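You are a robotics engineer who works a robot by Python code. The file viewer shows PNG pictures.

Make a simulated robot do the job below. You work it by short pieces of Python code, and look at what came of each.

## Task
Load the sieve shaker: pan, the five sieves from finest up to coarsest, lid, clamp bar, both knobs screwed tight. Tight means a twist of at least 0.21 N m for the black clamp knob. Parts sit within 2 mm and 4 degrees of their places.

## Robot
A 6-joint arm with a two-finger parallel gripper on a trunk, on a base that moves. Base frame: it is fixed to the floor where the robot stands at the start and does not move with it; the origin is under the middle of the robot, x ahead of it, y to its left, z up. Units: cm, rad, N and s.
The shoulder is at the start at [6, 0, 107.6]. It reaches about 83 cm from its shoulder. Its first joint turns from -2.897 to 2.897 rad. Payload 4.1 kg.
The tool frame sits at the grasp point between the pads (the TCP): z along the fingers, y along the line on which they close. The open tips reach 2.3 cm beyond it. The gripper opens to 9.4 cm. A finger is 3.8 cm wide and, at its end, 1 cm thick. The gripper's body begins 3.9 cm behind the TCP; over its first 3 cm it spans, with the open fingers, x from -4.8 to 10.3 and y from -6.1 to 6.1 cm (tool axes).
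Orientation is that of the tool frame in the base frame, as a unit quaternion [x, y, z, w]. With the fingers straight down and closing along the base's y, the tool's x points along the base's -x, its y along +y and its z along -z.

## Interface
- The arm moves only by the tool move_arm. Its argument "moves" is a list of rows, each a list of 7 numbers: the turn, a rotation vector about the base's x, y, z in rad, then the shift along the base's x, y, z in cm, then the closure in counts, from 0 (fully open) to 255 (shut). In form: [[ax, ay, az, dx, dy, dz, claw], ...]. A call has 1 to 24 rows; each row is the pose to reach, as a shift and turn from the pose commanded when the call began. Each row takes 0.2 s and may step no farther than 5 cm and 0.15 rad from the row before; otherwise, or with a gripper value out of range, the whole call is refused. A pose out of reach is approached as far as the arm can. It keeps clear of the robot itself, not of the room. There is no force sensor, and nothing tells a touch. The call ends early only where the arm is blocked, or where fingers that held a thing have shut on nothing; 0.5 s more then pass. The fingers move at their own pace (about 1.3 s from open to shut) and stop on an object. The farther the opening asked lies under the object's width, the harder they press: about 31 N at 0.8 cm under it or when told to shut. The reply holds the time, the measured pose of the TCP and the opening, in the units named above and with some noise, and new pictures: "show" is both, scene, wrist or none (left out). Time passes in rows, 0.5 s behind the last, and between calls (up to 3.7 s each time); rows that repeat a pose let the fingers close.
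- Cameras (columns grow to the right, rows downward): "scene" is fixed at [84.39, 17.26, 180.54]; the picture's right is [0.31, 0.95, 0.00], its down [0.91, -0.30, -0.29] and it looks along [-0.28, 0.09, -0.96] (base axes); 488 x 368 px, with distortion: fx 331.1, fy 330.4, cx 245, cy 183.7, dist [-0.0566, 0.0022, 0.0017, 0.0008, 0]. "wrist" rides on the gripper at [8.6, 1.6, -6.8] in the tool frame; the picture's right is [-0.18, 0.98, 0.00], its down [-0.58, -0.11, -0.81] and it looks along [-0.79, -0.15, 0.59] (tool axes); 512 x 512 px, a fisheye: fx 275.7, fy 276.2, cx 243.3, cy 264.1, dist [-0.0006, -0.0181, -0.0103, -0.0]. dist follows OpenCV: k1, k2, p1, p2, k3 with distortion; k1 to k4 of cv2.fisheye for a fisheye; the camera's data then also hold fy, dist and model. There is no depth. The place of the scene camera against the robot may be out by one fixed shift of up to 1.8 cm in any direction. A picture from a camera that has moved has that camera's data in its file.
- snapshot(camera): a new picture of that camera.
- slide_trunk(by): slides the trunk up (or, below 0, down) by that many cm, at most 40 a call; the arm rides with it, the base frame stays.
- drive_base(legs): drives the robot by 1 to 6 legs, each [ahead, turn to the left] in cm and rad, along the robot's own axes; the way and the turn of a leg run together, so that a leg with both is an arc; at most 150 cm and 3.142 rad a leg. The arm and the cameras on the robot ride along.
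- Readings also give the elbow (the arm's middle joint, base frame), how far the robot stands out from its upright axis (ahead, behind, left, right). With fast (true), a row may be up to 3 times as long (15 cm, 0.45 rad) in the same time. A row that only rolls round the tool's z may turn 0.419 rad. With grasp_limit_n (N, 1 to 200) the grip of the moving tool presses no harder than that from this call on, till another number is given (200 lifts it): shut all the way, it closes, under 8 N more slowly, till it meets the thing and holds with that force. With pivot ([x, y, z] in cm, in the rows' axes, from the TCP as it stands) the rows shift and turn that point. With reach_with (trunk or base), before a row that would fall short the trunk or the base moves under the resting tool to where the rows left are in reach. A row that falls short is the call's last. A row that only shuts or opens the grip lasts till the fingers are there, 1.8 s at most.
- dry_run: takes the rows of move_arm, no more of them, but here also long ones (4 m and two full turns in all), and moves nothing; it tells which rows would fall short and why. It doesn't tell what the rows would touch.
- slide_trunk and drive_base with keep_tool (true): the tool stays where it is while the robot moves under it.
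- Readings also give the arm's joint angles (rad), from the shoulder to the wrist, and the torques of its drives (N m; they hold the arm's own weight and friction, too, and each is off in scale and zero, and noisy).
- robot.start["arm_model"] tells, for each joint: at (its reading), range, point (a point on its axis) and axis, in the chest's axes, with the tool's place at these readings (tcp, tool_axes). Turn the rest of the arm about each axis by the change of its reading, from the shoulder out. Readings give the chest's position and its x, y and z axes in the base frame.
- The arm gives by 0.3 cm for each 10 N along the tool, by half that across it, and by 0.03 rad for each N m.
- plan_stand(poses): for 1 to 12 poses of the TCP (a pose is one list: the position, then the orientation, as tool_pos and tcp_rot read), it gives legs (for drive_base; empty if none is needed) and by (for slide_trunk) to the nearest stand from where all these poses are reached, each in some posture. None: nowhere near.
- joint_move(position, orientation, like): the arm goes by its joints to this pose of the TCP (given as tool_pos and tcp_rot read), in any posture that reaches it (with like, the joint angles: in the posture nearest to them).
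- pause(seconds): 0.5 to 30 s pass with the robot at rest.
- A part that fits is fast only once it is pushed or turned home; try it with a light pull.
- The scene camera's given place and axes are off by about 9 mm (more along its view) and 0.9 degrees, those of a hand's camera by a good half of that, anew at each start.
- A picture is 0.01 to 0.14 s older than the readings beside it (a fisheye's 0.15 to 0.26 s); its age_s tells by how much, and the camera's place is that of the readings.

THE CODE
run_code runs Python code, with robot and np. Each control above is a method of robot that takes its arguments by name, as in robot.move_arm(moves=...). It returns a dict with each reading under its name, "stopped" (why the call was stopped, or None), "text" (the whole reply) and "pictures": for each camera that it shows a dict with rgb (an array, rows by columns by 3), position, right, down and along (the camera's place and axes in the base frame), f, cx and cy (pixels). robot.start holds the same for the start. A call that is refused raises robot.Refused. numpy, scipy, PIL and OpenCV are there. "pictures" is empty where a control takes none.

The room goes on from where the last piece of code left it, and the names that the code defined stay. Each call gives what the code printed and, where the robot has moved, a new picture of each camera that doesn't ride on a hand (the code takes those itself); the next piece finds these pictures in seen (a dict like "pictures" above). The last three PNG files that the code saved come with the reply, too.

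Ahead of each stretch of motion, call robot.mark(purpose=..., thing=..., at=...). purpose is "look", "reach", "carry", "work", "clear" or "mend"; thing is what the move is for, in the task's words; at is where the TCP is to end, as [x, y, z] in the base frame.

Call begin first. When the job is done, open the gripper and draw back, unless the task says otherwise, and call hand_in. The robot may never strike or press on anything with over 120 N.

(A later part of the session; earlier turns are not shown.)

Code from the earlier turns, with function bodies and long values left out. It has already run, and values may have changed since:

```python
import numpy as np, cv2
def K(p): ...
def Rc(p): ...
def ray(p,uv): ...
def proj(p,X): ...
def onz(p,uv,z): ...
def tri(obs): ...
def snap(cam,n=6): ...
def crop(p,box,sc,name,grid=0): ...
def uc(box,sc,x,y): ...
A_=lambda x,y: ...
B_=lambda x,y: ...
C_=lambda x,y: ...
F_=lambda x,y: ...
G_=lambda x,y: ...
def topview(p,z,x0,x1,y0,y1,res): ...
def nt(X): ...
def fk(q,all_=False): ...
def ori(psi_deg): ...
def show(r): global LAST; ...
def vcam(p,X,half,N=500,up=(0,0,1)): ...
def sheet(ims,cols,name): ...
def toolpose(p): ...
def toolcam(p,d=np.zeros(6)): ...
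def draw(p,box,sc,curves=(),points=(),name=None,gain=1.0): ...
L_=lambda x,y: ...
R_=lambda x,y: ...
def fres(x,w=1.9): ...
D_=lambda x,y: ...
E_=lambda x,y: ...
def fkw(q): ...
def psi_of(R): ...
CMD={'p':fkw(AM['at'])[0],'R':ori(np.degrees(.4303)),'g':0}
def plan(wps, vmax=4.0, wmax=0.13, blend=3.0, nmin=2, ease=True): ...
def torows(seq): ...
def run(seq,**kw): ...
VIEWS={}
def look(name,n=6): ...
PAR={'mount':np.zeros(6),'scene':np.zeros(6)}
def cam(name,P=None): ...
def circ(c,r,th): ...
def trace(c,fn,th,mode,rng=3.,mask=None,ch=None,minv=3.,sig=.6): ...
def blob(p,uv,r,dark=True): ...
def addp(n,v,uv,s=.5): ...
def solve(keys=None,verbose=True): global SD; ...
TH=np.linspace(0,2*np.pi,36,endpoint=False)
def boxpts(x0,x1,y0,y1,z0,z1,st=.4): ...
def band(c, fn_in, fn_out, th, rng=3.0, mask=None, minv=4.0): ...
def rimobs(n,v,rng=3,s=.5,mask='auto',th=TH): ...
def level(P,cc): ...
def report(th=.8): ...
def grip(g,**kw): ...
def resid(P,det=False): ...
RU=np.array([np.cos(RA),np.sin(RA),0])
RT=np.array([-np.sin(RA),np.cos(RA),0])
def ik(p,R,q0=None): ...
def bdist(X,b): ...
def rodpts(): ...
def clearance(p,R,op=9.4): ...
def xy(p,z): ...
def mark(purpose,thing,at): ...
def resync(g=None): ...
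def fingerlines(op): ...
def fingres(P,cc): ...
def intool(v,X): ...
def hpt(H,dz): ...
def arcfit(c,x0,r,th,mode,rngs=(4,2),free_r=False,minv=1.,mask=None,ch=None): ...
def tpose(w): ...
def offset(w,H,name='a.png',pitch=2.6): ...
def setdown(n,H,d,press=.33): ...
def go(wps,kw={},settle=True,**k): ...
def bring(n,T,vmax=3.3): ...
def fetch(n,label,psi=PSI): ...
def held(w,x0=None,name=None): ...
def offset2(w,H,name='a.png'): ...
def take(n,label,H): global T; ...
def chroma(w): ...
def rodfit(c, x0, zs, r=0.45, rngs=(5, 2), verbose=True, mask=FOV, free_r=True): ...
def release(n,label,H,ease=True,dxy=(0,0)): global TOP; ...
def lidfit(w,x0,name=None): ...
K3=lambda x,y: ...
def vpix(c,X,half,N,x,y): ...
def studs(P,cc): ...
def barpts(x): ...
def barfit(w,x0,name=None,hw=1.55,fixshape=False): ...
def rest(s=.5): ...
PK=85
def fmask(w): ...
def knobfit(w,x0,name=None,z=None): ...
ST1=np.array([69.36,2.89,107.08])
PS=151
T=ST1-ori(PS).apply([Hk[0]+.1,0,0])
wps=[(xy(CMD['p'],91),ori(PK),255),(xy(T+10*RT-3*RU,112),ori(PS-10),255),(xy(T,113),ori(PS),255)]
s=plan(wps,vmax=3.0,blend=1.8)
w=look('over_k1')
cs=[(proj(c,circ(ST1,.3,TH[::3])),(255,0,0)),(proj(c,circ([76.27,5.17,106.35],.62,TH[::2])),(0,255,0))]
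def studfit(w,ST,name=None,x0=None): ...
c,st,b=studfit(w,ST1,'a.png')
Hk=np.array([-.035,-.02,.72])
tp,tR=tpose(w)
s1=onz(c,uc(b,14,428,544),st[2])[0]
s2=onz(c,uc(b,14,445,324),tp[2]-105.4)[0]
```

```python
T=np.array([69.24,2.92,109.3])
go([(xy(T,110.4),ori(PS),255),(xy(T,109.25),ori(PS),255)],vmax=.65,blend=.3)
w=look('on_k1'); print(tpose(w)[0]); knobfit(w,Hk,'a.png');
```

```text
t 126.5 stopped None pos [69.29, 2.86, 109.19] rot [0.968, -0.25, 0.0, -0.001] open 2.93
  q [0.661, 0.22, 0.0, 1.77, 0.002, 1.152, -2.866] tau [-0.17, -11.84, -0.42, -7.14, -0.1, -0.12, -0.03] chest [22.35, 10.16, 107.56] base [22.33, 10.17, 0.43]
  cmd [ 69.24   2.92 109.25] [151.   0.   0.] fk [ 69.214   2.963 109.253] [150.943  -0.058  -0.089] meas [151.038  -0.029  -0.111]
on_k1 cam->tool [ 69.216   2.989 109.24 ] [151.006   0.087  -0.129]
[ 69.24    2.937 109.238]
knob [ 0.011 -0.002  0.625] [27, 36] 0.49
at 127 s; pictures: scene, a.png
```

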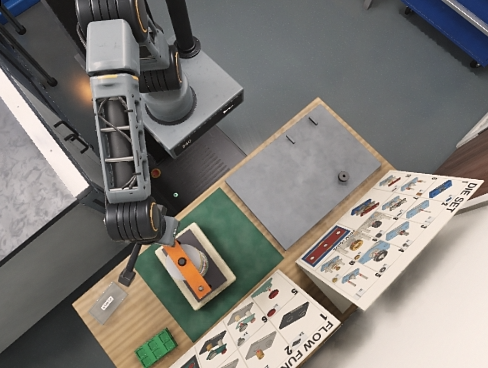

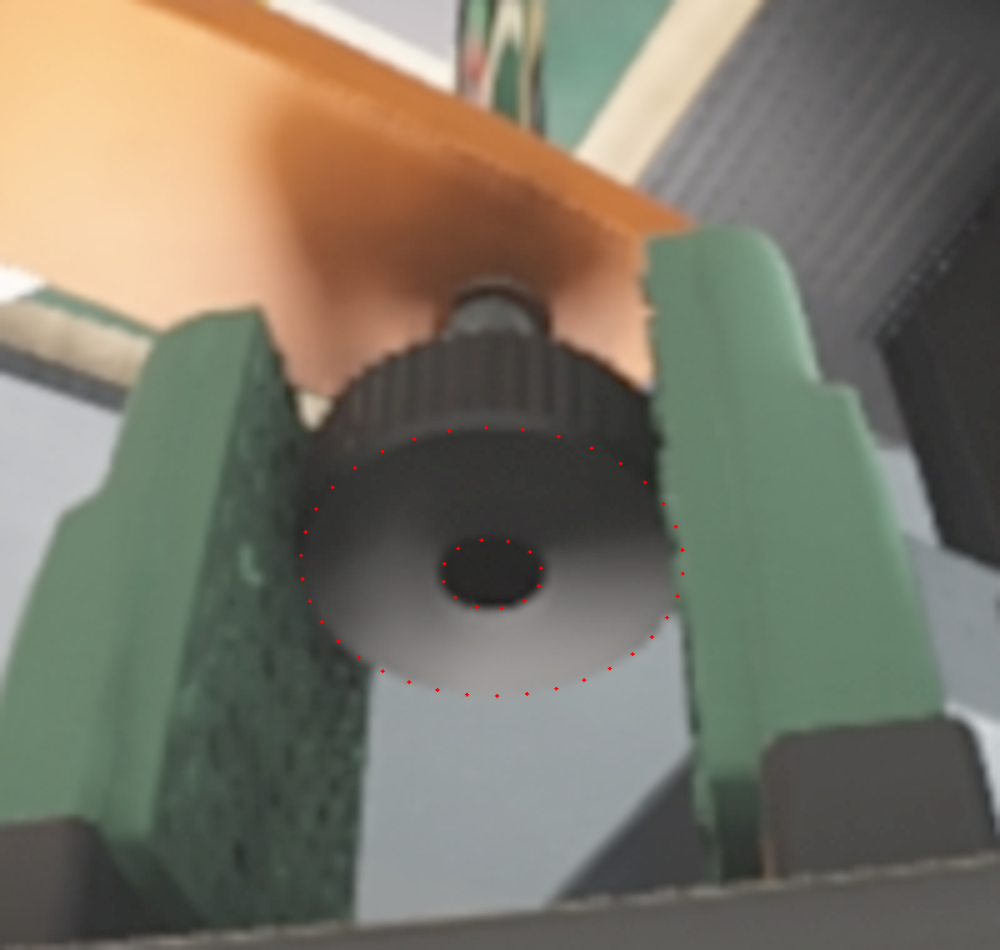

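```python
for z in (108.85,108.5,108.2,107.9):
    r=run([(xy(T,z),ori(PS),255)])
    w=look('on_k1',2); zz=tpose(w)[0][2]; print('   dz',zz-z)
    if r['joint torques'][1]>-10.3 or zz-z>.13: break
knobfit(w,Hk,'a.png');
```

```text
t 127.0 stopped None pos [69.23, 3.05, 108.72] rot [0.968, -0.25, 0.0, -0.001] open 2.93
  q [0.661, 0.223, 0.0, 1.777, 0.002, 1.14, -2.866] tau [-0.26, -12.26, -0.15, -6.62, -0.05, -0.18, -0.06] chest [22.36, 10.16, 107.56] base [22.33, 10.17, 0.43]
  cmd [ 69.24   2.92 108.85] [151.   0.   0.] fk [ 69.232   2.958 108.9  ] [150.942   0.052  -0.12 ] meas [151.038  -0.029  -0.111]
on_k1 cam->tool [ 69.108   2.876 108.874] [150.967   0.063  -0.133]
   dz -0.008720655748575723
t 127.5 stopped None pos [69.28, 2.99, 108.45] rot [0.968, -0.25, 0.001, -0.002] open 2.92
  q [0.66, 0.225, 0.0, 1.787, 0.002, 1.127, -2.866] tau [-0.32, -12.6, -0.19, -6.39, -0.19, 0.12, -0.03] chest [22.37, 10.17, 107.56] base [22.33, 10.17, 0.43]
  cmd [ 69.24   2.92 108.5 ] [151.   0.   0.] fk [ 69.189   3.012 108.494] [150.998   0.108  -0.135] meas [151.038   0.054  -0.251]
on_k1 cam->tool [ 69.164   2.93  108.497] [151.051   0.306  -0.116]
   dz -0.009659245102838554
t 127.9 stopped None pos [69.25, 3.06, 108.34] rot [0.968, -0.25, 0.001, -0.001] open 2.92
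  q [0.66, 0.229, 0.0, 1.787, 0.002, 1.122, -2.864] tau [0.36, -11.03, 0.07, -5.29, 0.05, -0.09, -0.09] chest [22.35, 10.17, 107.57] base [22.33, 10.17, 0.432]
  cmd [ 69.24   2.92 108.2 ] [151.   0.   0.] fk [ 69.278   2.991 108.324] [150.883   0.162  -0.151] meas [151.038   0.082  -0.14 ]
on_k1 cam->tool [ 69.25   2.93 108.37] [150.955   0.282  -0.094]
   dz 0.15461991730693114
knob [0.057 0.012 0.609] [24, 36] 0.47
at 128 s; pictures: scene, a.png
```

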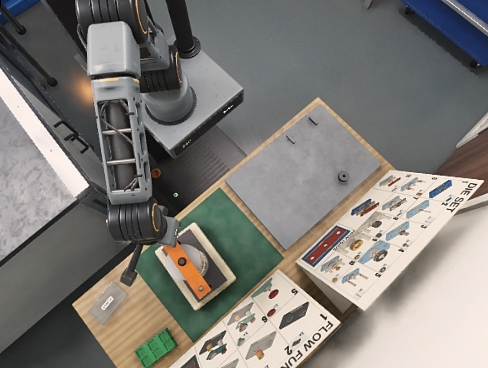

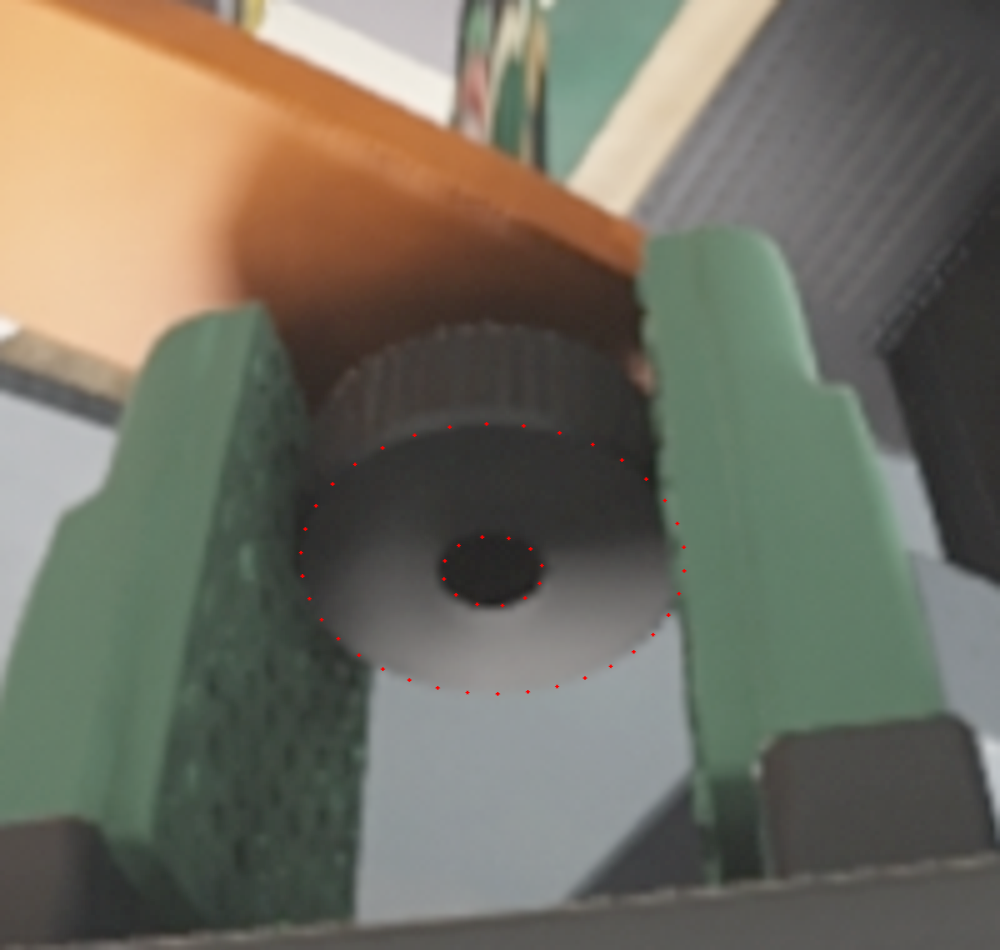

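```python
CUR={'psi':PS}
def roll(to,g,z=None,step=22.5,hold=0,**kw):
    n=int(np.ceil(abs(to-CUR['psi'])/step)); p=CMD['p'].copy(); seq=[]
    if z is not None and abs(z-p[2])>1e-6:
        p=xy(p,z); CUR['psi']+=np.sign(to-CUR['psi'])*min(8,abs(to-CUR['psi'])); seq=[(p,ori(CUR['psi']),g)]; n=int(np.ceil(abs(to-CUR['psi'])/step))
    seq+=[(p,ori(a),g) for a in np.linspace(CUR['psi'],to,n+1)[1:]]
    seq+=[seq[-1]]*hold
    r=run(seq,**kw); CUR['psi']=to; return r
mark('work','first clamp knob',xy(T,108.0))
roll(-9,255)
w=look('k1_a',3); print(tpose(w)[0]); knobfit(w,Hk,'a.png');
```

```text
t 130.2 stopped None pos [69.27, 3.02, 108.16] rot [0.079, 0.997, 0.0, -0.001] open 2.92
  q [0.66, 0.232, 0.0, 1.784, 0.0, 1.126, -0.073] tau [0.68, -11.43, -0.32, -4.97, -0.52, 0.34, 0.0] chest [22.37, 10.18, 107.56] base [22.33, 10.17, 0.43]
  cmd [ 69.24   2.92 108.2 ] [-9.  0.  0.] fk [ 69.289   2.96  108.292] [-8.98   0.032 -0.   ] meas [-9.061  0.114 -0.009]
k1_a cam->tool [ 69.504   2.826 108.232] [-8.851  0.068 -0.087]
[ 69.354   2.935 108.238]
knob [0.136 0.024 0.573] [20, 35] 0.3
at 130 s; pictures: scene, a.png
```

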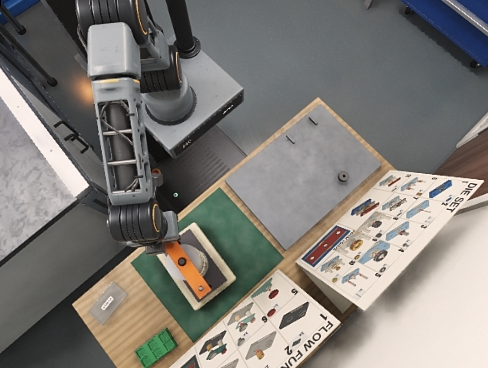

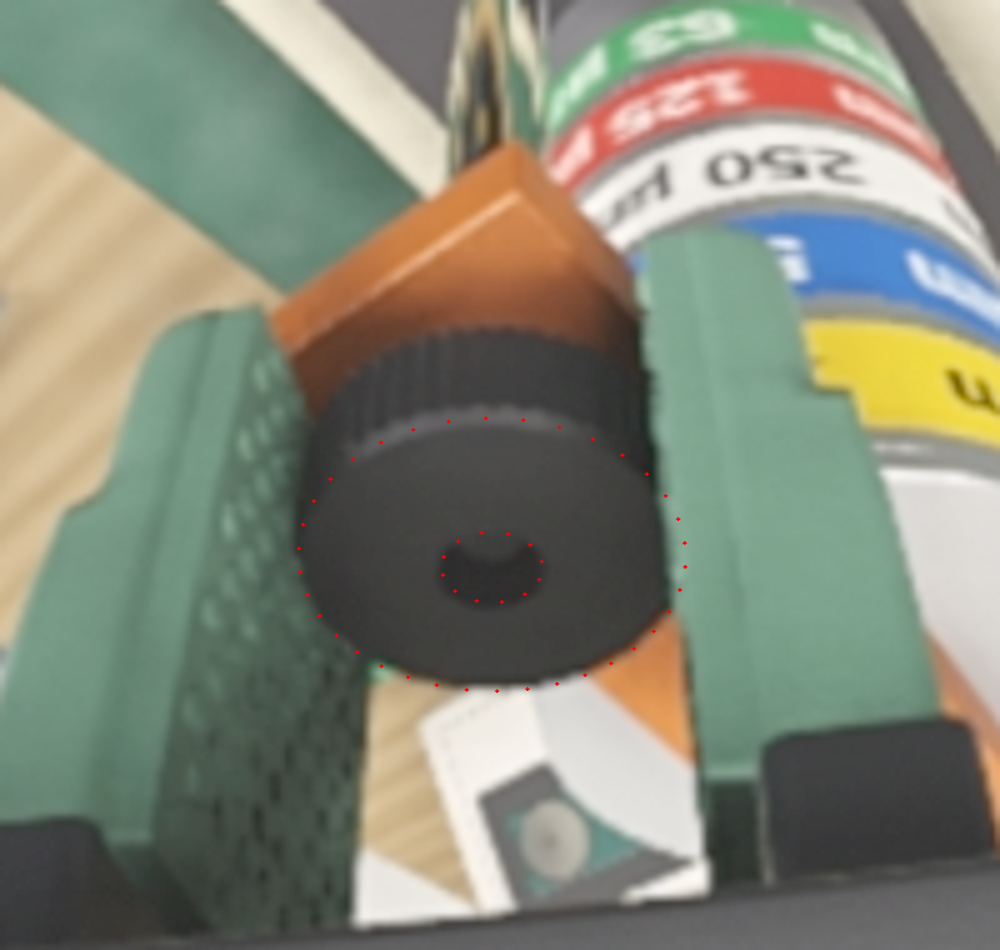

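```python
roll(-179,255,z=108.1)
w=look('k1_b',3); print(tpose(w)[0]); knobfit(w,Hk,'a.png');
def holes(names,name='b.png'): sheet([draw(VIEWS[n],(218,208,258,238),12,gain=2.2) for n in names],3,name)
holes(['on_k1','k1_a','k1_b'])
```

```text
t 132.4 stopped None pos [69.32, 2.96, 108.2] rot [1.0, 0.009, 0.001, 0.0] open 2.9
  q [0.66, 0.232, 0.0, 1.787, 0.0, 1.124, 2.894] tau [0.81, -11.25, -0.33, -6.34, -0.47, -0.21, -0.01] chest [22.35, 10.19, 107.56] base [22.33, 10.17, 0.432]
  cmd [ 69.24   2.92 108.1 ] [-179.    0.    0.] fk [ 69.239   2.967 108.196] [-178.976   -0.087   -0.019] meas [-178.969    0.115    0.001]
k1_b cam->tool [ 69.116   2.964 108.276] [-178.958    0.034   -0.038]
[ 69.225   2.964 108.234]
knob [0.026 0.004 0.635] [25, 36] 0.47
at 132 s; pictures: scene, a.png, b.png
```

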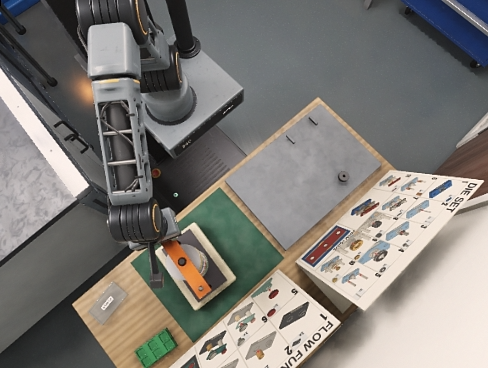

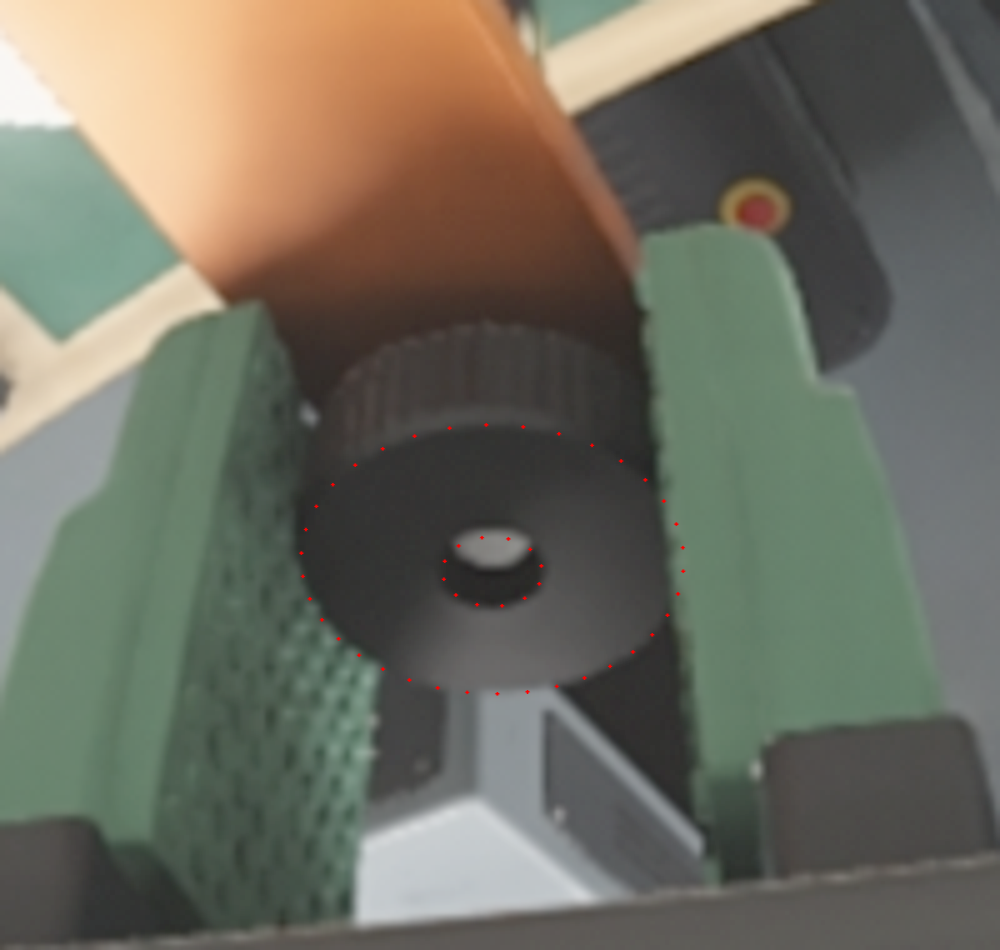

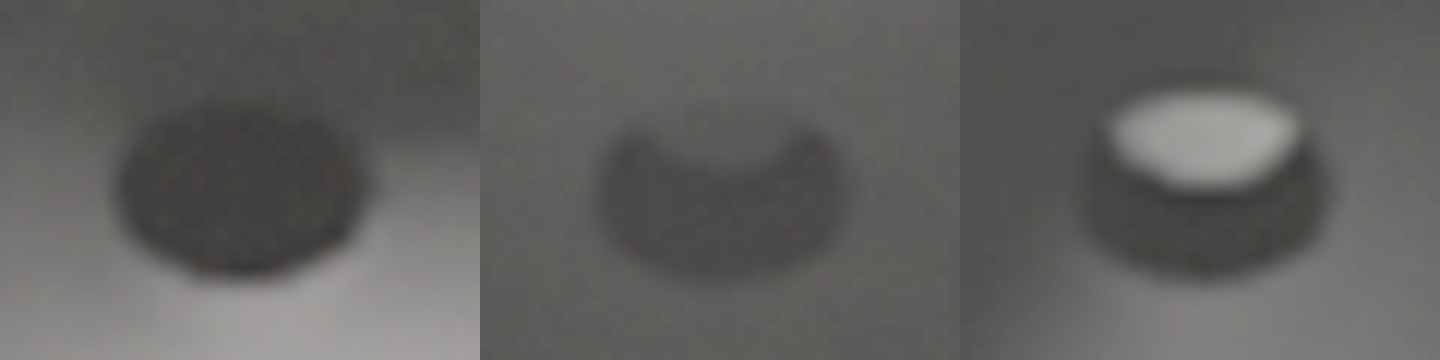

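```python
def regrip(p,to):
    run([(CMD['p'].copy(),CMD['R'],140)])
    a0=CUR['psi']+8; n=int(np.ceil((to-a0)/23.5))
    run([(p,ori(a),140) for a in np.linspace(a0,to,n+1)]+[(p,ori(to),255)]); CUR['psi']=to
T=np.array([69.29,2.955,108.2])
regrip(T,PS)
w=look('k1_c',3)
roll(-9,255,z=108.13)
w=look('k1_d',3); print(tpose(w)[0]); knobfit(w,Hk,'a.png'); holes(['k1_b','k1_c','k1_d'])
```

```text
t 133.2 stopped None pos [69.12, 2.82, 108.07] rot [1.0, 0.008, 0.0, -0.001] open 4.18
  q [0.661, 0.232, 0.0, 1.791, 0.002, 1.121, 2.894] tau [-0.71, -12.56, -0.12, -6.98, -0.11, -0.1, -0.02] chest [22.34, 10.16, 107.56] base [22.33, 10.17, 0.43]
  cmd [ 69.24   2.92 108.1 ] [-179.    0.    0.] fk [ 69.175   2.971 108.068] [-179.083   -0.117   -0.133] meas [-179.083    0.001   -0.115]
t 137.7 stopped None pos [69.22, 2.92, 108.07] rot [0.968, -0.25, -0.001, -0.001] open 3.07
  q [0.66, 0.232, 0.0, 1.787, 0.002, 1.122, -2.866] tau [-0.38, -12.12, -0.35, -6.65, -0.1, -0.04, -0.08] chest [22.35, 10.16, 107.57] base [22.33, 10.17, 0.432]
  cmd [ 69.29    2.955 108.2  ] [151.   0.   0.] fk [ 69.28    2.991 108.196] [150.998  -0.003  -0.104] meas [151.038  -0.14   -0.082]
k1_c cam->tool [ 69.35    2.85  108.118] [151.109  -0.043  -0.083]
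t 139.7 stopped None pos [69.26, 2.9, 108.02] rot [0.079, 0.997, 0.001, 0.002] open 3.07
  q [0.66, 0.232, 0.0, 1.789, 0.0, 1.117, -0.072] tau [0.82, -11.84, -0.33, -6.63, -0.5, 0.01, 0.0] chest [22.36, 10.19, 107.57] base [22.33, 10.17, 0.43]
  cmd [ 69.29    2.955 108.13 ] [-9.  0.  0.] fk [ 69.303   2.957 108.132] [-9.037 -0.197 -0.017] meas [-9.061 -0.219  0.132]
k1_d cam->tool [ 69.421   2.876 108.119] [-9.015 -0.056 -0.039]
[ 69.328   2.911 108.101]
knob [0.181 0.015 0.438] [22, 35] 0.48
at 140 s; pictures: scene, a.png, b.png
```

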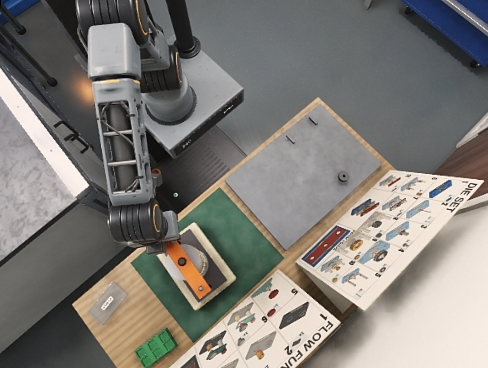

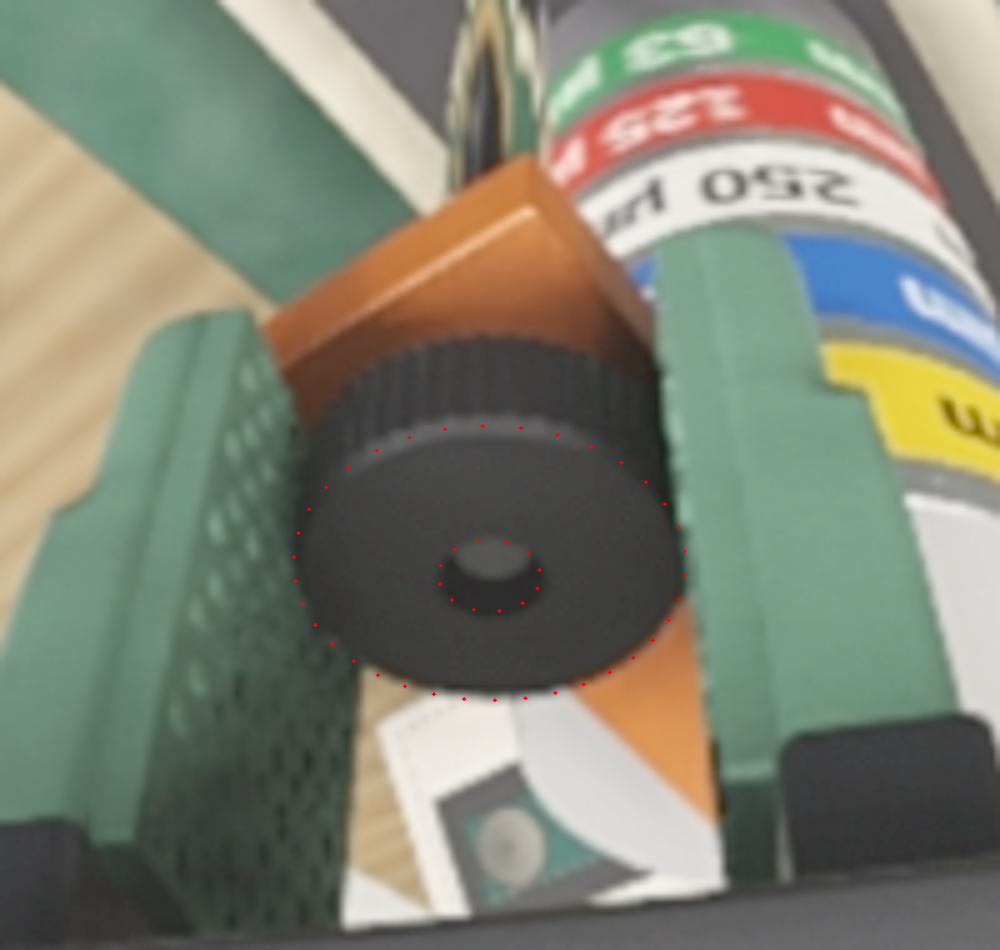

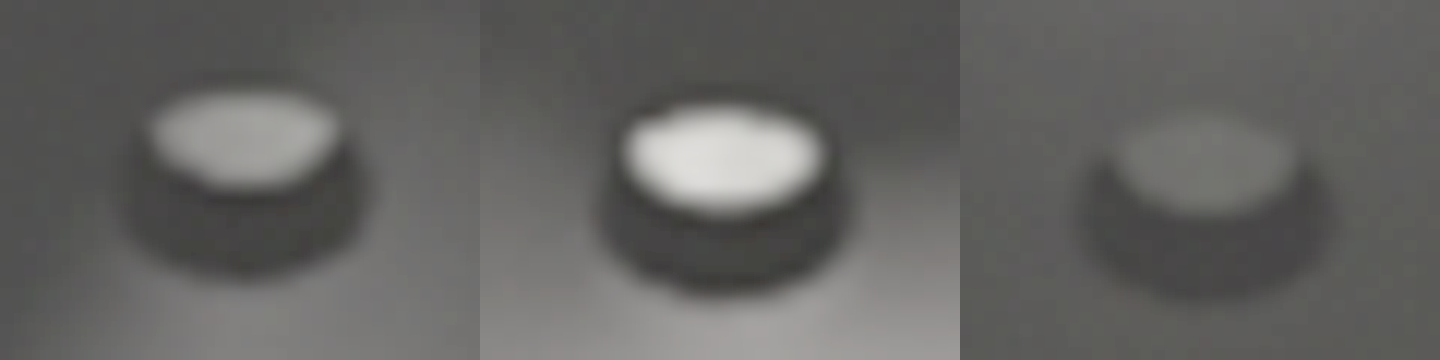

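```python
for to in (-94,-179):
    r=roll(to,255,z=108.06)
    w=look('k1_e',3); print(tpose(w)[0])
    if abs(r['joint torques'][6]+.05)>.16: break
knobfit(w,Hk,'a.png'); holes(['k1_b','k1_d','k1_e'])
```

```text
t 141.1 stopped None pos [69.32, 2.9, 107.84] rot [0.731, 0.683, -0.002, 0.001] open 3.07
  q [0.658, 0.234, 0.0, 1.787, -0.002, 1.121, 1.412] tau [-0.18, -12.4, -0.11, -6.44, 0.0, -0.17, -0.02] chest [22.35, 10.16, 107.57] base [22.33, 10.17, 0.43]
  cmd [ 69.29    2.955 108.06 ] [-94.   0.   0.] fk [ 69.306   3.009 108.111] [-93.9    -0.1    -0.048] meas [-93.888  -0.246  -0.073]
k1_e cam->tool [ 69.383   2.875 108.054] [-93.788  -0.075  -0.115]
[ 69.336   2.928 108.012]
t 142.4 stopped None pos [69.3, 2.91, 107.81] rot [1.0, 0.008, -0.001, -0.001] open 3.07
  q [0.66, 0.237, 0.0, 1.785, 0.002, 1.122, 2.896] tau [-0.41, -11.87, -0.1, -7.53, -0.12, -0.65, -0.02] chest [22.32, 10.17, 107.56] base [22.33, 10.17, 0.432]
  cmd [ 69.29    2.955 108.06 ] [-179.    0.    0.] fk [ 69.339   2.977 108.046] [-179.141   -0.117   -0.133] meas [-179.083   -0.114   -0.116]
k1_e cam->tool [ 69.317   2.968 108.051] [-178.977   -0.047   -0.137]
[ 69.319   2.952 107.979]
knob [0.027 0.006 0.531] [26, 34] 0.32
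at 142 s; pictures: scene, a.png, b.png
```

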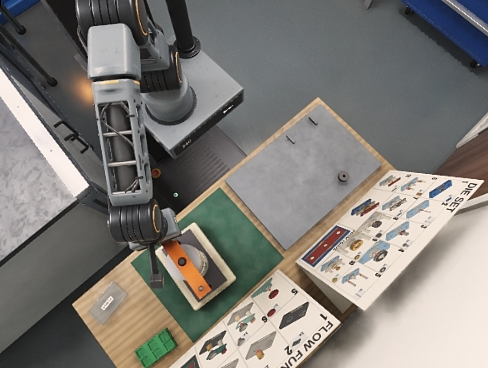

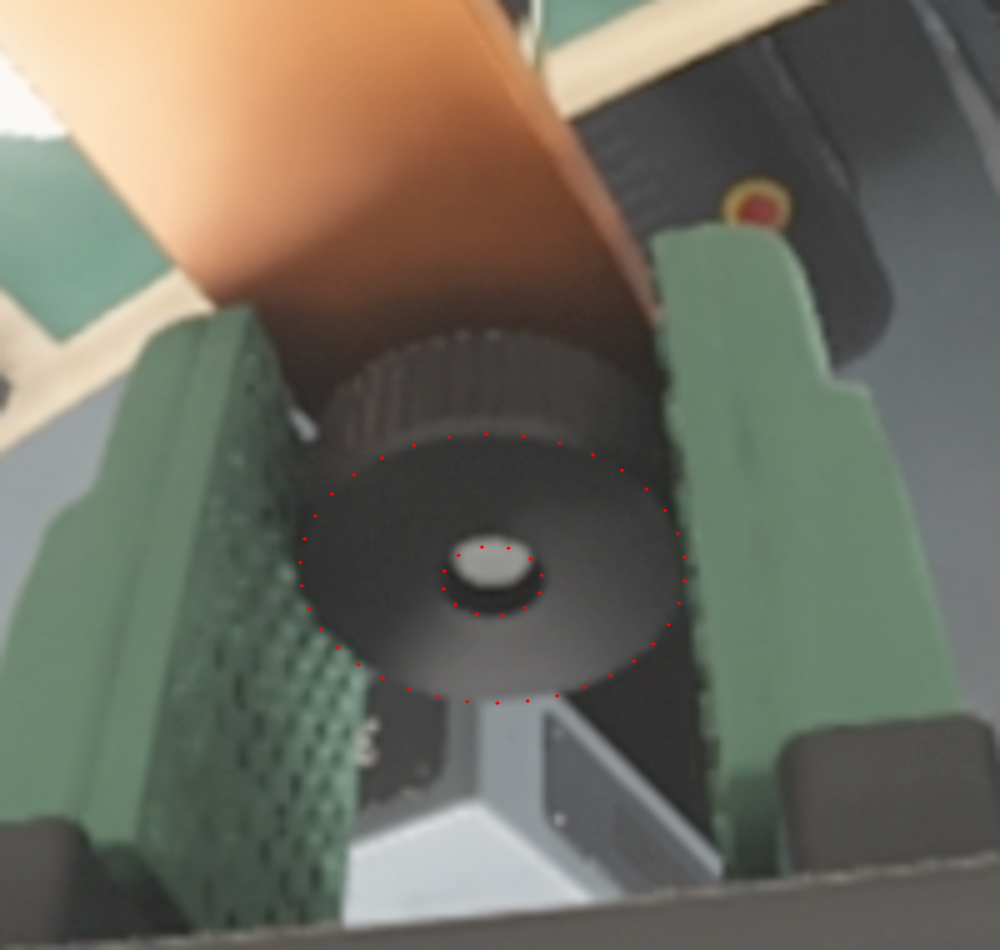

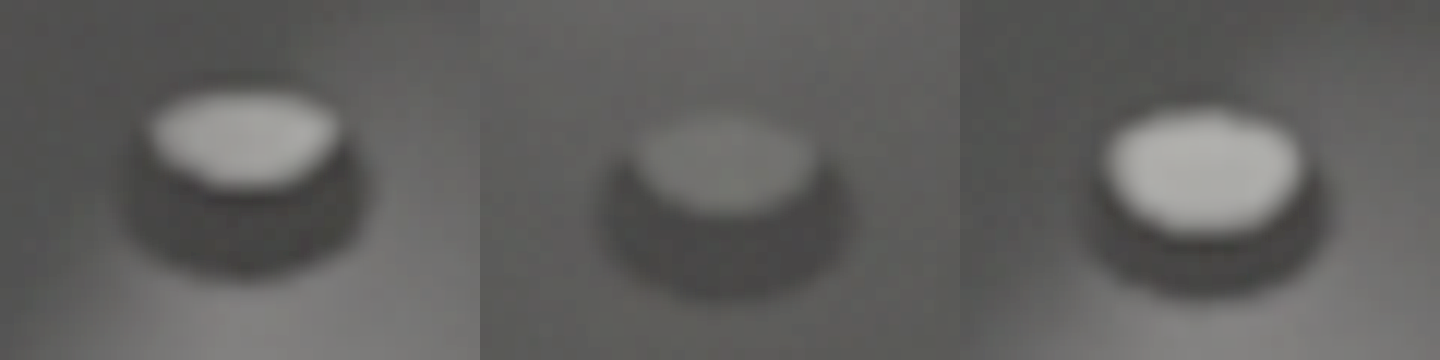

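```python
T=np.array([69.29,2.955,108.08])
regrip(T,PS)
for to in np.arange(PS-66,-180,-66):
    r=roll(to,255,z=108.0)
    if abs(r['joint torques'][6]+.05)>.14: break
w=look('k1_f',3); print(CUR,tpose(w)[0])
knobfit(w,Hk,'a.png'); holes(['k1_d','k1_e','k1_f'])
```

```text
t 143.1 stopped None pos [69.34, 2.89, 107.82] rot [1.0, 0.007, 0.002, 0.0] open 4.2
  q [0.66, 0.232, 0.0, 1.791, 0.0, 1.114, 2.897] tau [-0.73, -12.54, -0.2, -6.61, -0.01, -0.23, -0.08] chest [22.34, 10.16, 107.56] base [22.33, 10.17, 0.43]
  cmd [ 69.29    2.955 108.06 ] [-179.    0.    0.] fk [ 69.298   2.954 108.069] [-179.148    0.247    0.064] meas [-179.198    0.229    0.002]
t 147.4 stopped None pos [69.29, 2.94, 107.89] rot [0.969, -0.248, 0.001, 0.001] open 3.07
  q [0.658, 0.23, 0.0, 1.791, -0.002, 1.119, -2.862] tau [-0.56, -12.03, -0.02, -6.78, -0.08, -0.13, -0.05] chest [22.35, 10.16, 107.56] base [22.33, 10.17, 0.43]
  cmd [ 69.29    2.955 108.08 ] [151.   0.   0.] fk [ 69.222   3.026 108.154] [150.983   0.109   0.079] meas [151.289   0.139   0.083]
t 148.6 stopped None pos [69.29, 3.11, 108.11] rot [-0.676, 0.737, -0.001, -0.001] open 3.07
  q [0.658, 0.234, 0.0, 1.787, -0.002, 1.121, -1.71] tau [1.02, -10.63, -0.15, -5.9, -0.43, -0.02, -0.02] chest [22.35, 10.19, 107.57] base [22.33, 10.17, 0.432]
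  cmd [ 69.29    2.955 108.   ] [85.  0.  0.] fk [ 69.301   3.009 108.111] [84.978  0.1    0.046] meas [85.056  0.162 -0.007]
t 149.7 stopped None pos [69.33, 3.08, 108.08] rot [-0.165, 0.986, -0.001, 0.001] open 3.07
  q [0.66, 0.234, 0.0, 1.789, 0.002, 1.119, -0.559] tau [0.75, -11.03, -0.37, -5.02, -0.47, 0.38, 0.02] chest [22.38, 10.18, 107.57] base [22.33, 10.17, 0.43]
  cmd [ 69.29    2.955 108.   ] [19.  0.  0.] fk [ 69.276   2.995 108.047] [18.816 -0.026  0.102] meas [19.    -0.094 -0.132]
t 150.7 stopped None pos [69.32, 2.85, 108.02] rot [0.4, 0.917, -0.001, 0.002] open 3.07
  q [0.658, 0.234, 0.0, 1.789, 0.0, 1.117, 0.597] tau [-0.58, -10.58, 0.0, -5.43, -0.14, 0.44, -0.02] chest [22.37, 10.15, 107.57] base [22.33, 10.17, 0.43]
  cmd [ 69.29    2.955 108.   ] [-47.   0.   0.] fk [ 69.325   3.039 108.047] [-47.253  -0.07    0.044] meas [-47.134  -0.256  -0.013]
t 151.7 stopped None pos [69.29, 2.84, 108.0] rot [0.834, 0.552, -0.001, 0.001] open 3.07
  q [0.66, 0.234, 0.0, 1.789, -0.002, 1.119, 1.744] tau [-0.51, -12.34, -0.07, -6.81, -0.1, -0.12, -0.02] chest [22.35, 10.16, 107.56] base [22.33, 10.17, 0.43]
  cmd [ 69.29    2.955 108.   ] [-113.    0.    0.] fk [ 69.264   2.93  108.047] [-113.036   -0.11    -0.013] meas [-113.001   -0.159    0.032]
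t 152.7 stopped None pos [69.27, 2.88, 107.97] rot [1.0, 0.011, -0.001, 0.0] open 3.07
  q [0.66, 0.234, 0.0, 1.791, 0.0, 1.119, 2.892] tau [-0.37, -11.91, -0.34, -6.96, -0.11, -0.1, 0.03] chest [22.35, 10.16, 107.56] base [22.33, 10.17, 0.43]
  cmd [ 69.29    2.955 108.   ] [-179.    0.    0.] fk [ 69.212   2.974 107.983] [-178.862   -0.142   -0.033] meas [-178.74    -0.115   -0.001]
k1_f cam->tool [ 69.341   2.851 108.005] [-178.803    0.022    0.039]
{'psi': np.int64(-179)} [ 69.274   2.901 107.996]
knob [ 0.036 -0.003  0.626] [26, 26] 0.33
at 153 s; pictures: scene, a.png, b.png
```

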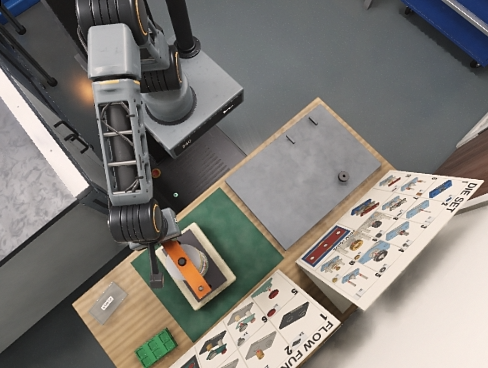

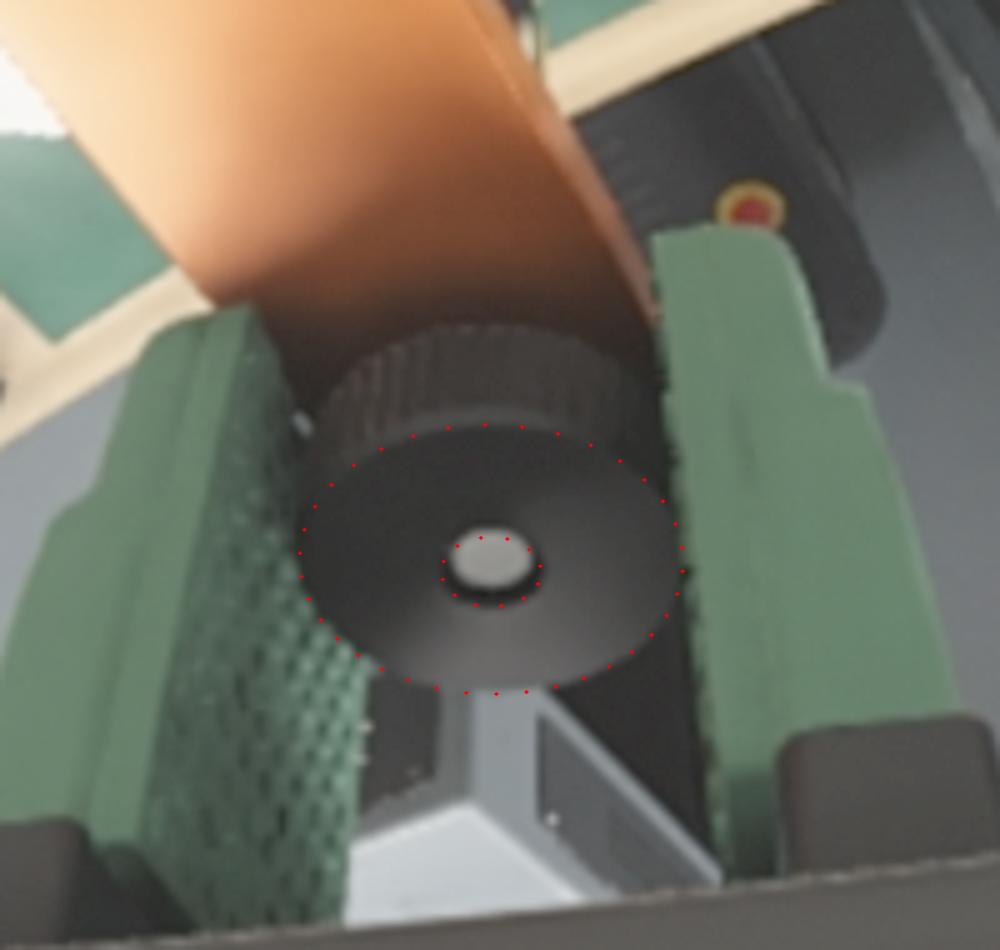

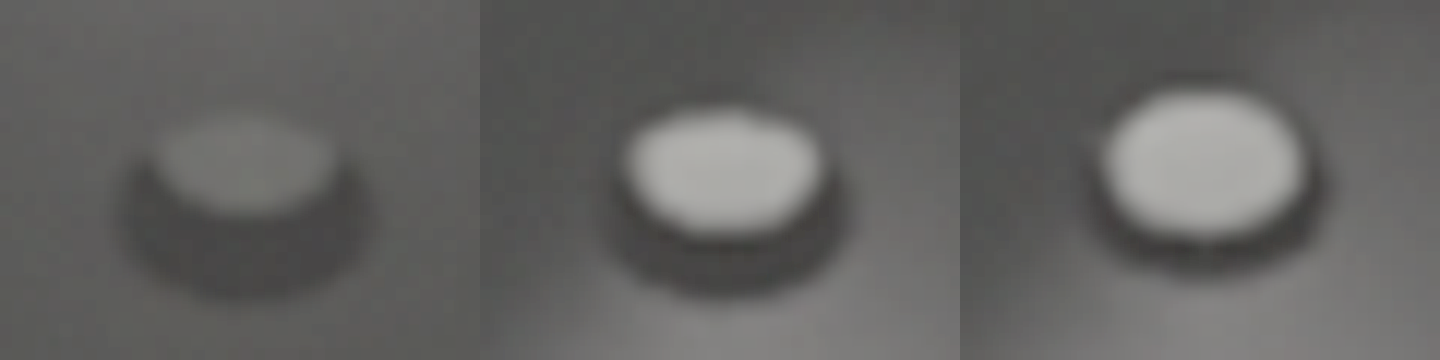

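```python
T=np.array([69.29,2.955,108.0])
regrip(T,1)
for to in np.arange(1-30,-180,-30):
    r=roll(float(to),255)
    if abs(r['joint torques'][6]+.05)>.16: break
w=look('k1_g',3); print(CUR,tpose(w)[0])
knobfit(w,Hk,'a.png'); holes(['k1_e','k1_f','k1_g'])
```

```text
t 153.4 stopped None pos [69.33, 2.96, 108.0] rot [1.0, 0.01, -0.001, 0.0] open 4.28
  q [0.66, 0.234, 0.0, 1.791, 0.0, 1.119, 2.894] tau [-0.39, -12.1, -0.24, -6.69, -0.04, -0.14, -0.06] chest [22.35, 10.16, 107.56] base [22.33, 10.17, 0.43]
  cmd [ 69.29    2.955 108.   ] [-179.    0.    0.] fk [ 69.212   2.974 107.983] [-178.976   -0.142   -0.033] meas [-178.854   -0.115   -0.001]
t 156.7 stopped None pos [69.33, 2.96, 107.97] rot [-0.01, 1.0, 0.0, -0.001] open 3.08
  q [0.66, 0.234, 0.0, 1.791, 0.0, 1.117, -0.251] tau [0.75, -11.75, -0.17, -6.82, -0.52, -0.04, -0.01] chest [22.36, 10.19, 107.56] base [22.33, 10.17, 0.432]
  cmd [ 69.29    2.955 108.   ] [1. 0. 0.] fk [ 69.247   2.97  107.983] [1.219 0.031 0.005] meas [1.146 0.115 0.001]
t 157.5 stopped None pos [69.33, 2.98, 107.95] rot [0.251, 0.968, 0.001, 0.0] open 3.08
  q [0.66, 0.234, 0.0, 1.791, 0.0, 1.117, 0.279] tau [0.88, -11.92, 0.04, -6.9, -0.48, -0.02, -0.01] chest [22.36, 10.19, 107.56] base [22.33, 10.17, 0.432]
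  cmd [ 69.29    2.955 108.   ] [-29.   0.   0.] fk [ 69.248   2.969 107.983] [-29.148   0.03   -0.011] meas [-29.073   0.029   0.111]
t 158.4 stopped None pos [69.23, 2.98, 107.88] rot [0.494, 0.87, 0.0, 0.0] open 3.08
  q [0.66, 0.234, 0.0, 1.791, 0.002, 1.117, 0.803] tau [0.78, -11.99, -0.14, -7.1, -0.48, -0.08, -0.04] chest [22.36, 10.19, 107.57] base [22.33, 10.17, 0.43]
  cmd [ 69.29    2.955 108.   ] [-59.   0.   0.] fk [ 69.256   3.    107.983] [-59.221   0.094   0.047] meas [-59.177   0.      0.   ]
t 159.2 stopped None pos [69.25, 2.99, 107.87] rot [0.704, 0.71, 0.001, -0.001] open 3.08
  q [0.66, 0.234, 0.0, 1.791, 0.002, 1.117, 1.33] tau [0.99, -12.79, 0.0, -7.35, -0.47, -0.06, -0.04] chest [22.37, 10.19, 107.56] base [22.33, 10.17, 0.43]
  cmd [ 69.29    2.955 108.   ] [-89.   0.   0.] fk [ 69.256   2.999 107.983] [-89.416   0.105  -0.007] meas [-89.514   0.162   0.001]
t 160.0 stopped None pos [69.27, 2.98, 107.86] rot [0.863, 0.505, 0.001, 0.0] open 3.08
  q [0.66, 0.234, 0.0, 1.791, 0.003, 1.115, 1.852] tau [0.82, -12.94, -0.09, -7.41, -0.47, -0.05, 0.01] chest [22.37, 10.19, 107.56] base [22.33, 10.17, 0.43]
  cmd [ 69.29    2.955 108.   ] [-119.    0.    0.] fk [ 69.294   3.005 107.983] [-119.35     0.169    0.038] meas [-119.33     0.099    0.058]
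t 160.7 stopped None pos [69.4, 3.08, 107.87] rot [0.964, 0.267, 0.001, 0.0] open 3.08
  q [0.66, 0.236, 0.0, 1.792, 0.002, 1.114, 2.37] tau [0.57, -12.72, -0.05, -7.25, -0.5, 0.0, 0.03] chest [22.37, 10.19, 107.56] base [22.33, 10.17, 0.43]
  cmd [ 69.29    2.955 108.   ] [-149.    0.    0.] fk [ 69.279   2.991 107.866] [-149.004    0.047   -0.094] meas [-149.038    0.11     0.031]
t 161.5 stopped None pos [69.4, 3.06, 107.86] rot [1.0, 0.008, 0.0, 0.0] open 3.08
  q [0.66, 0.234, 0.0, 1.792, 0.0, 1.112, 2.897] tau [0.38, -11.64, -0.15, -6.01, -0.5, 0.44, 0.0] chest [22.39, 10.18, 107.57] base [22.33, 10.17, 0.43]
  cmd [ 69.29    2.955 108.   ] [-179.    0.    0.] fk [ 69.305   2.952 107.951] [-179.148    0.191    0.05 ] meas [-179.083    0.       0.   ]
k1_g cam->tool [ 69.363   2.893 107.921] [-179.032    0.244    0.061]
{'psi': -179.0} [ 69.356   2.968 107.921]
knob [-0.03   0.001  0.563] [28, 21] 0.19
at 162 s; pictures: scene, a.png, b.png
```

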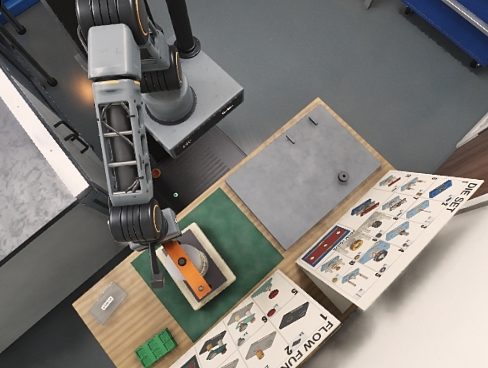

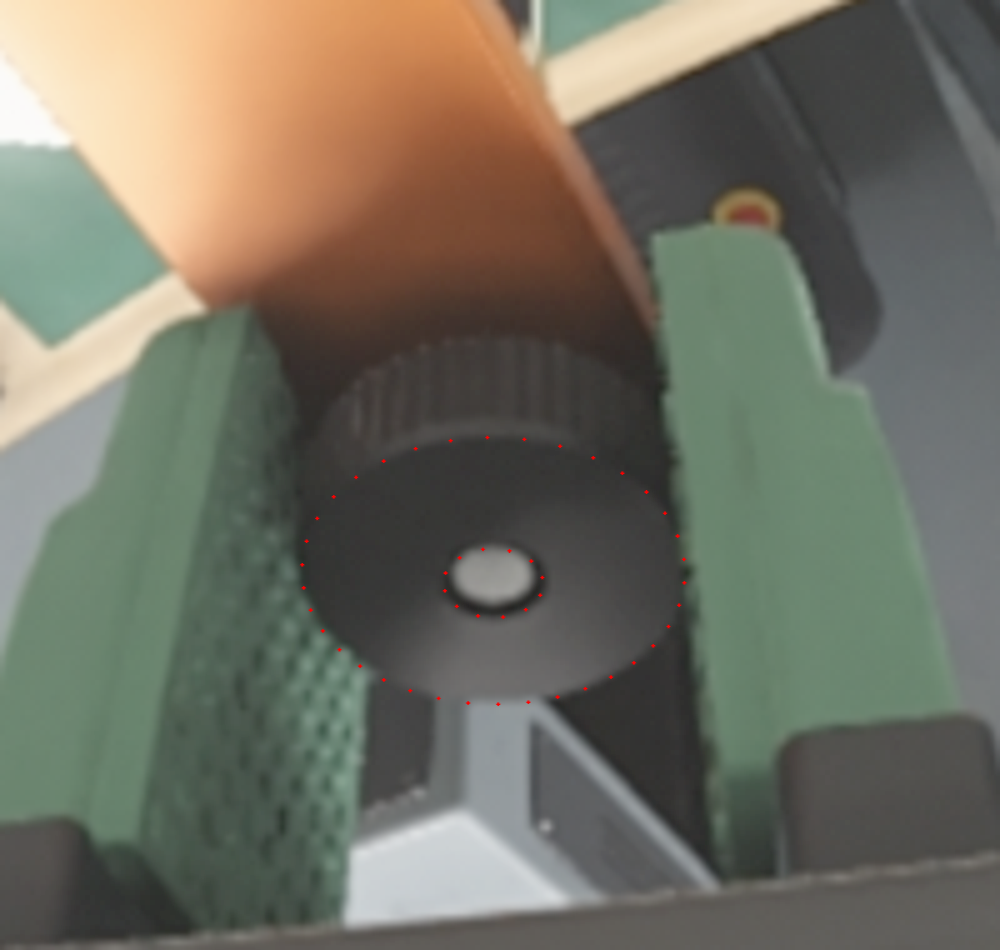

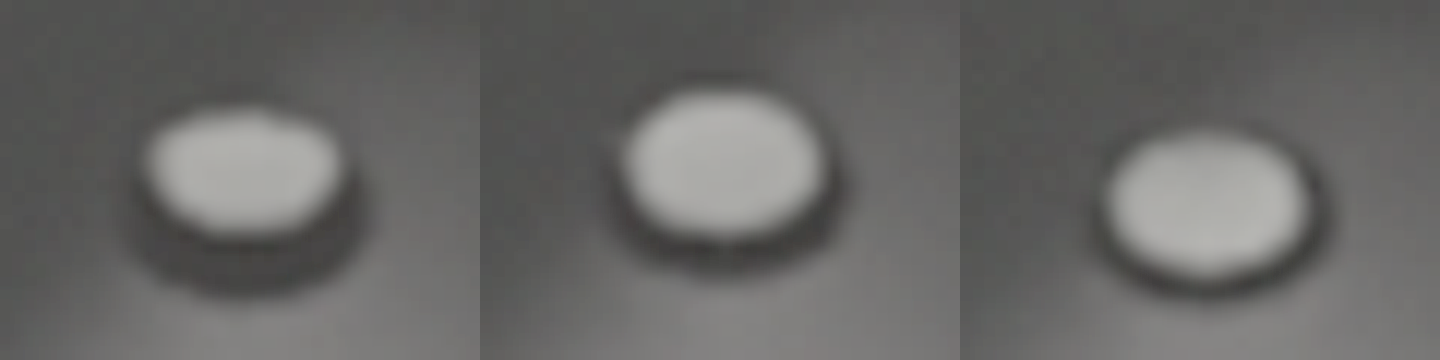

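```python
T=np.array([69.29,2.975,108.02])
regrip(T,PS)
for to in np.arange(PS-47,-180,-47):
    r=roll(float(to),255,step=23.6)
    if abs(r['joint torques'][6]+.05)>.16: break
w=look('k1_h',3); print(CUR,tpose(w)[0])
knobfit(w,Hk,'a.png'); holes(['k1_f','k1_g','k1_h'])
```

```text
t 162.4 stopped None pos [69.25, 2.92, 107.96] rot [1.0, 0.008, 0.0, 0.0] open 4.26
  q [0.66, 0.234, 0.0, 1.794, 0.0, 1.112, 2.899] tau [-0.65, -11.99, -0.18, -7.29, -0.02, -0.19, -0.11] chest [22.36, 10.16, 107.57] base [22.32, 10.17, 0.43]
  cmd [ 69.29    2.955 108.   ] [-179.    0.    0.] fk [ 69.247   2.965 107.888] [-179.263    0.08     0.023] meas [-179.083    0.       0.   ]
t 166.6 stopped None pos [69.19, 3.02, 107.97] rot [0.968, -0.25, 0.0, -0.001] open 2.94
  q [0.658, 0.236, 0.0, 1.789, 0.0, 1.121, -2.864] tau [-0.08, -12.12, -0.15, -6.73, 0.07, -0.09, -0.09] chest [22.35, 10.16, 107.56] base [22.33, 10.17, 0.43]
  cmd [ 69.29    2.975 108.02 ] [151.   0.   0.] fk [ 69.254   3.051 107.962] [151.047  -0.25    0.074] meas [151.038  -0.029  -0.111]
t 168.0 stopped None pos [69.19, 3.02, 107.95] rot [0.787, -0.617, -0.002, 0.0] open 2.91
  q [0.66, 0.236, 0.0, 1.789, 0.002, 1.119, -2.042] tau [-0.42, -15.07, -0.43, -8.7, 0.04, -0.19, -0.13] chest [22.37, 10.16, 107.56] base [22.33, 10.17, 0.43]
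  cmd [ 69.29    2.975 108.02 ] [104.   0.   0.] fk [ 69.275   2.993 107.962] [103.785  -0.156   0.085] meas [103.808  -0.18    0.141]
t 168.9 stopped None pos [69.2, 3.03, 107.94] rot [-0.477, 0.879, 0.0, -0.001] open 2.91
  q [0.658, 0.234, 0.0, 1.791, -0.003, 1.117, -1.22] tau [-0.22, -15.08, -0.11, -8.61, 0.12, -0.27, -0.1] chest [22.36, 10.15, 107.56] base [22.33, 10.17, 0.43]
  cmd [ 69.29    2.975 108.02 ] [57.  0.  0.] fk [ 69.254   3.005 107.983] [56.928  0.158 -0.024] meas [56.974  0.101  0.055]
t 170.3 stopped None pos [69.2, 3.02, 107.92] rot [-0.085, 0.996, -0.001, -0.002] open 2.9
  q [0.658, 0.236, 0.0, 1.791, -0.003, 1.119, -0.398] tau [-0.59, -16.36, -0.03, -9.9, -0.11, -0.38, -0.08] chest [22.38, 10.16, 107.56] base [22.33, 10.17, 0.43]
  cmd [ 69.29    2.975 108.02 ] [10.  0.  0.] fk [ 69.221   3.014 107.898] [ 9.831  0.301 -0.044] meas [ 9.756  0.238 -0.095]
t 171.2 stopped None pos [69.3, 2.99, 107.87] rot [0.319, 0.948, 0.0, -0.002] open 2.9
  q [0.658, 0.237, 0.0, 1.789, -0.002, 1.121, 0.421] tau [-0.73, -15.35, -0.05, -10.52, -0.15, -0.34, 0.01] chest [22.38, 10.16, 107.56] base [22.33, 10.17, 0.43]
  cmd [ 69.29    2.975 108.02 ] [-37.   0.   0.] fk [ 69.249   3.024 107.919] [-37.12    0.247  -0.226] meas [-37.196   0.217  -0.073]
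t 172.1 stopped None pos [69.29, 2.98, 107.85] rot [0.668, 0.744, 0.0, -0.003] open 2.9
  q [0.66, 0.237, 0.0, 1.789, 0.002, 1.121, 1.234] tau [-0.83, -15.73, -0.04, -10.56, -0.15, -0.24, -0.01] chest [22.38, 10.15, 107.56] base [22.33, 10.17, 0.432]
  cmd [ 69.29    2.975 108.02 ] [-84.   0.   0.] fk [ 69.245   3.001 107.919] [-83.916   0.2    -0.267] meas [-83.839   0.256  -0.23 ]
t 173.0 stopped None pos [69.26, 2.97, 107.84] rot [0.909, 0.416, 0.001, -0.002] open 2.9
  q [0.661, 0.232, 0.0, 1.794, 0.005, 1.114, 2.049] tau [-0.15, -15.95, -0.16, -9.35, 0.01, 0.22, 0.24] chest [22.32, 10.09, 107.72] base [22.33, 10.17, 0.432]
  cmd [ 69.29    2.975 108.02 ] [-131.    0.    0.] fk [ 69.223   3.01  107.973] [-130.745    0.264   -0.044] meas [-130.818    0.2     -0.161]
k1_h cam->tool [ 69.266   2.915 107.892] [-130.749    0.537   -0.12 ]
{'psi': -131.0} [ 69.25    2.965 107.912]
knob [0.025 0.008 0.691] [31, 17] 0.27
at 173 s; pictures: scene, a.png, b.png
```

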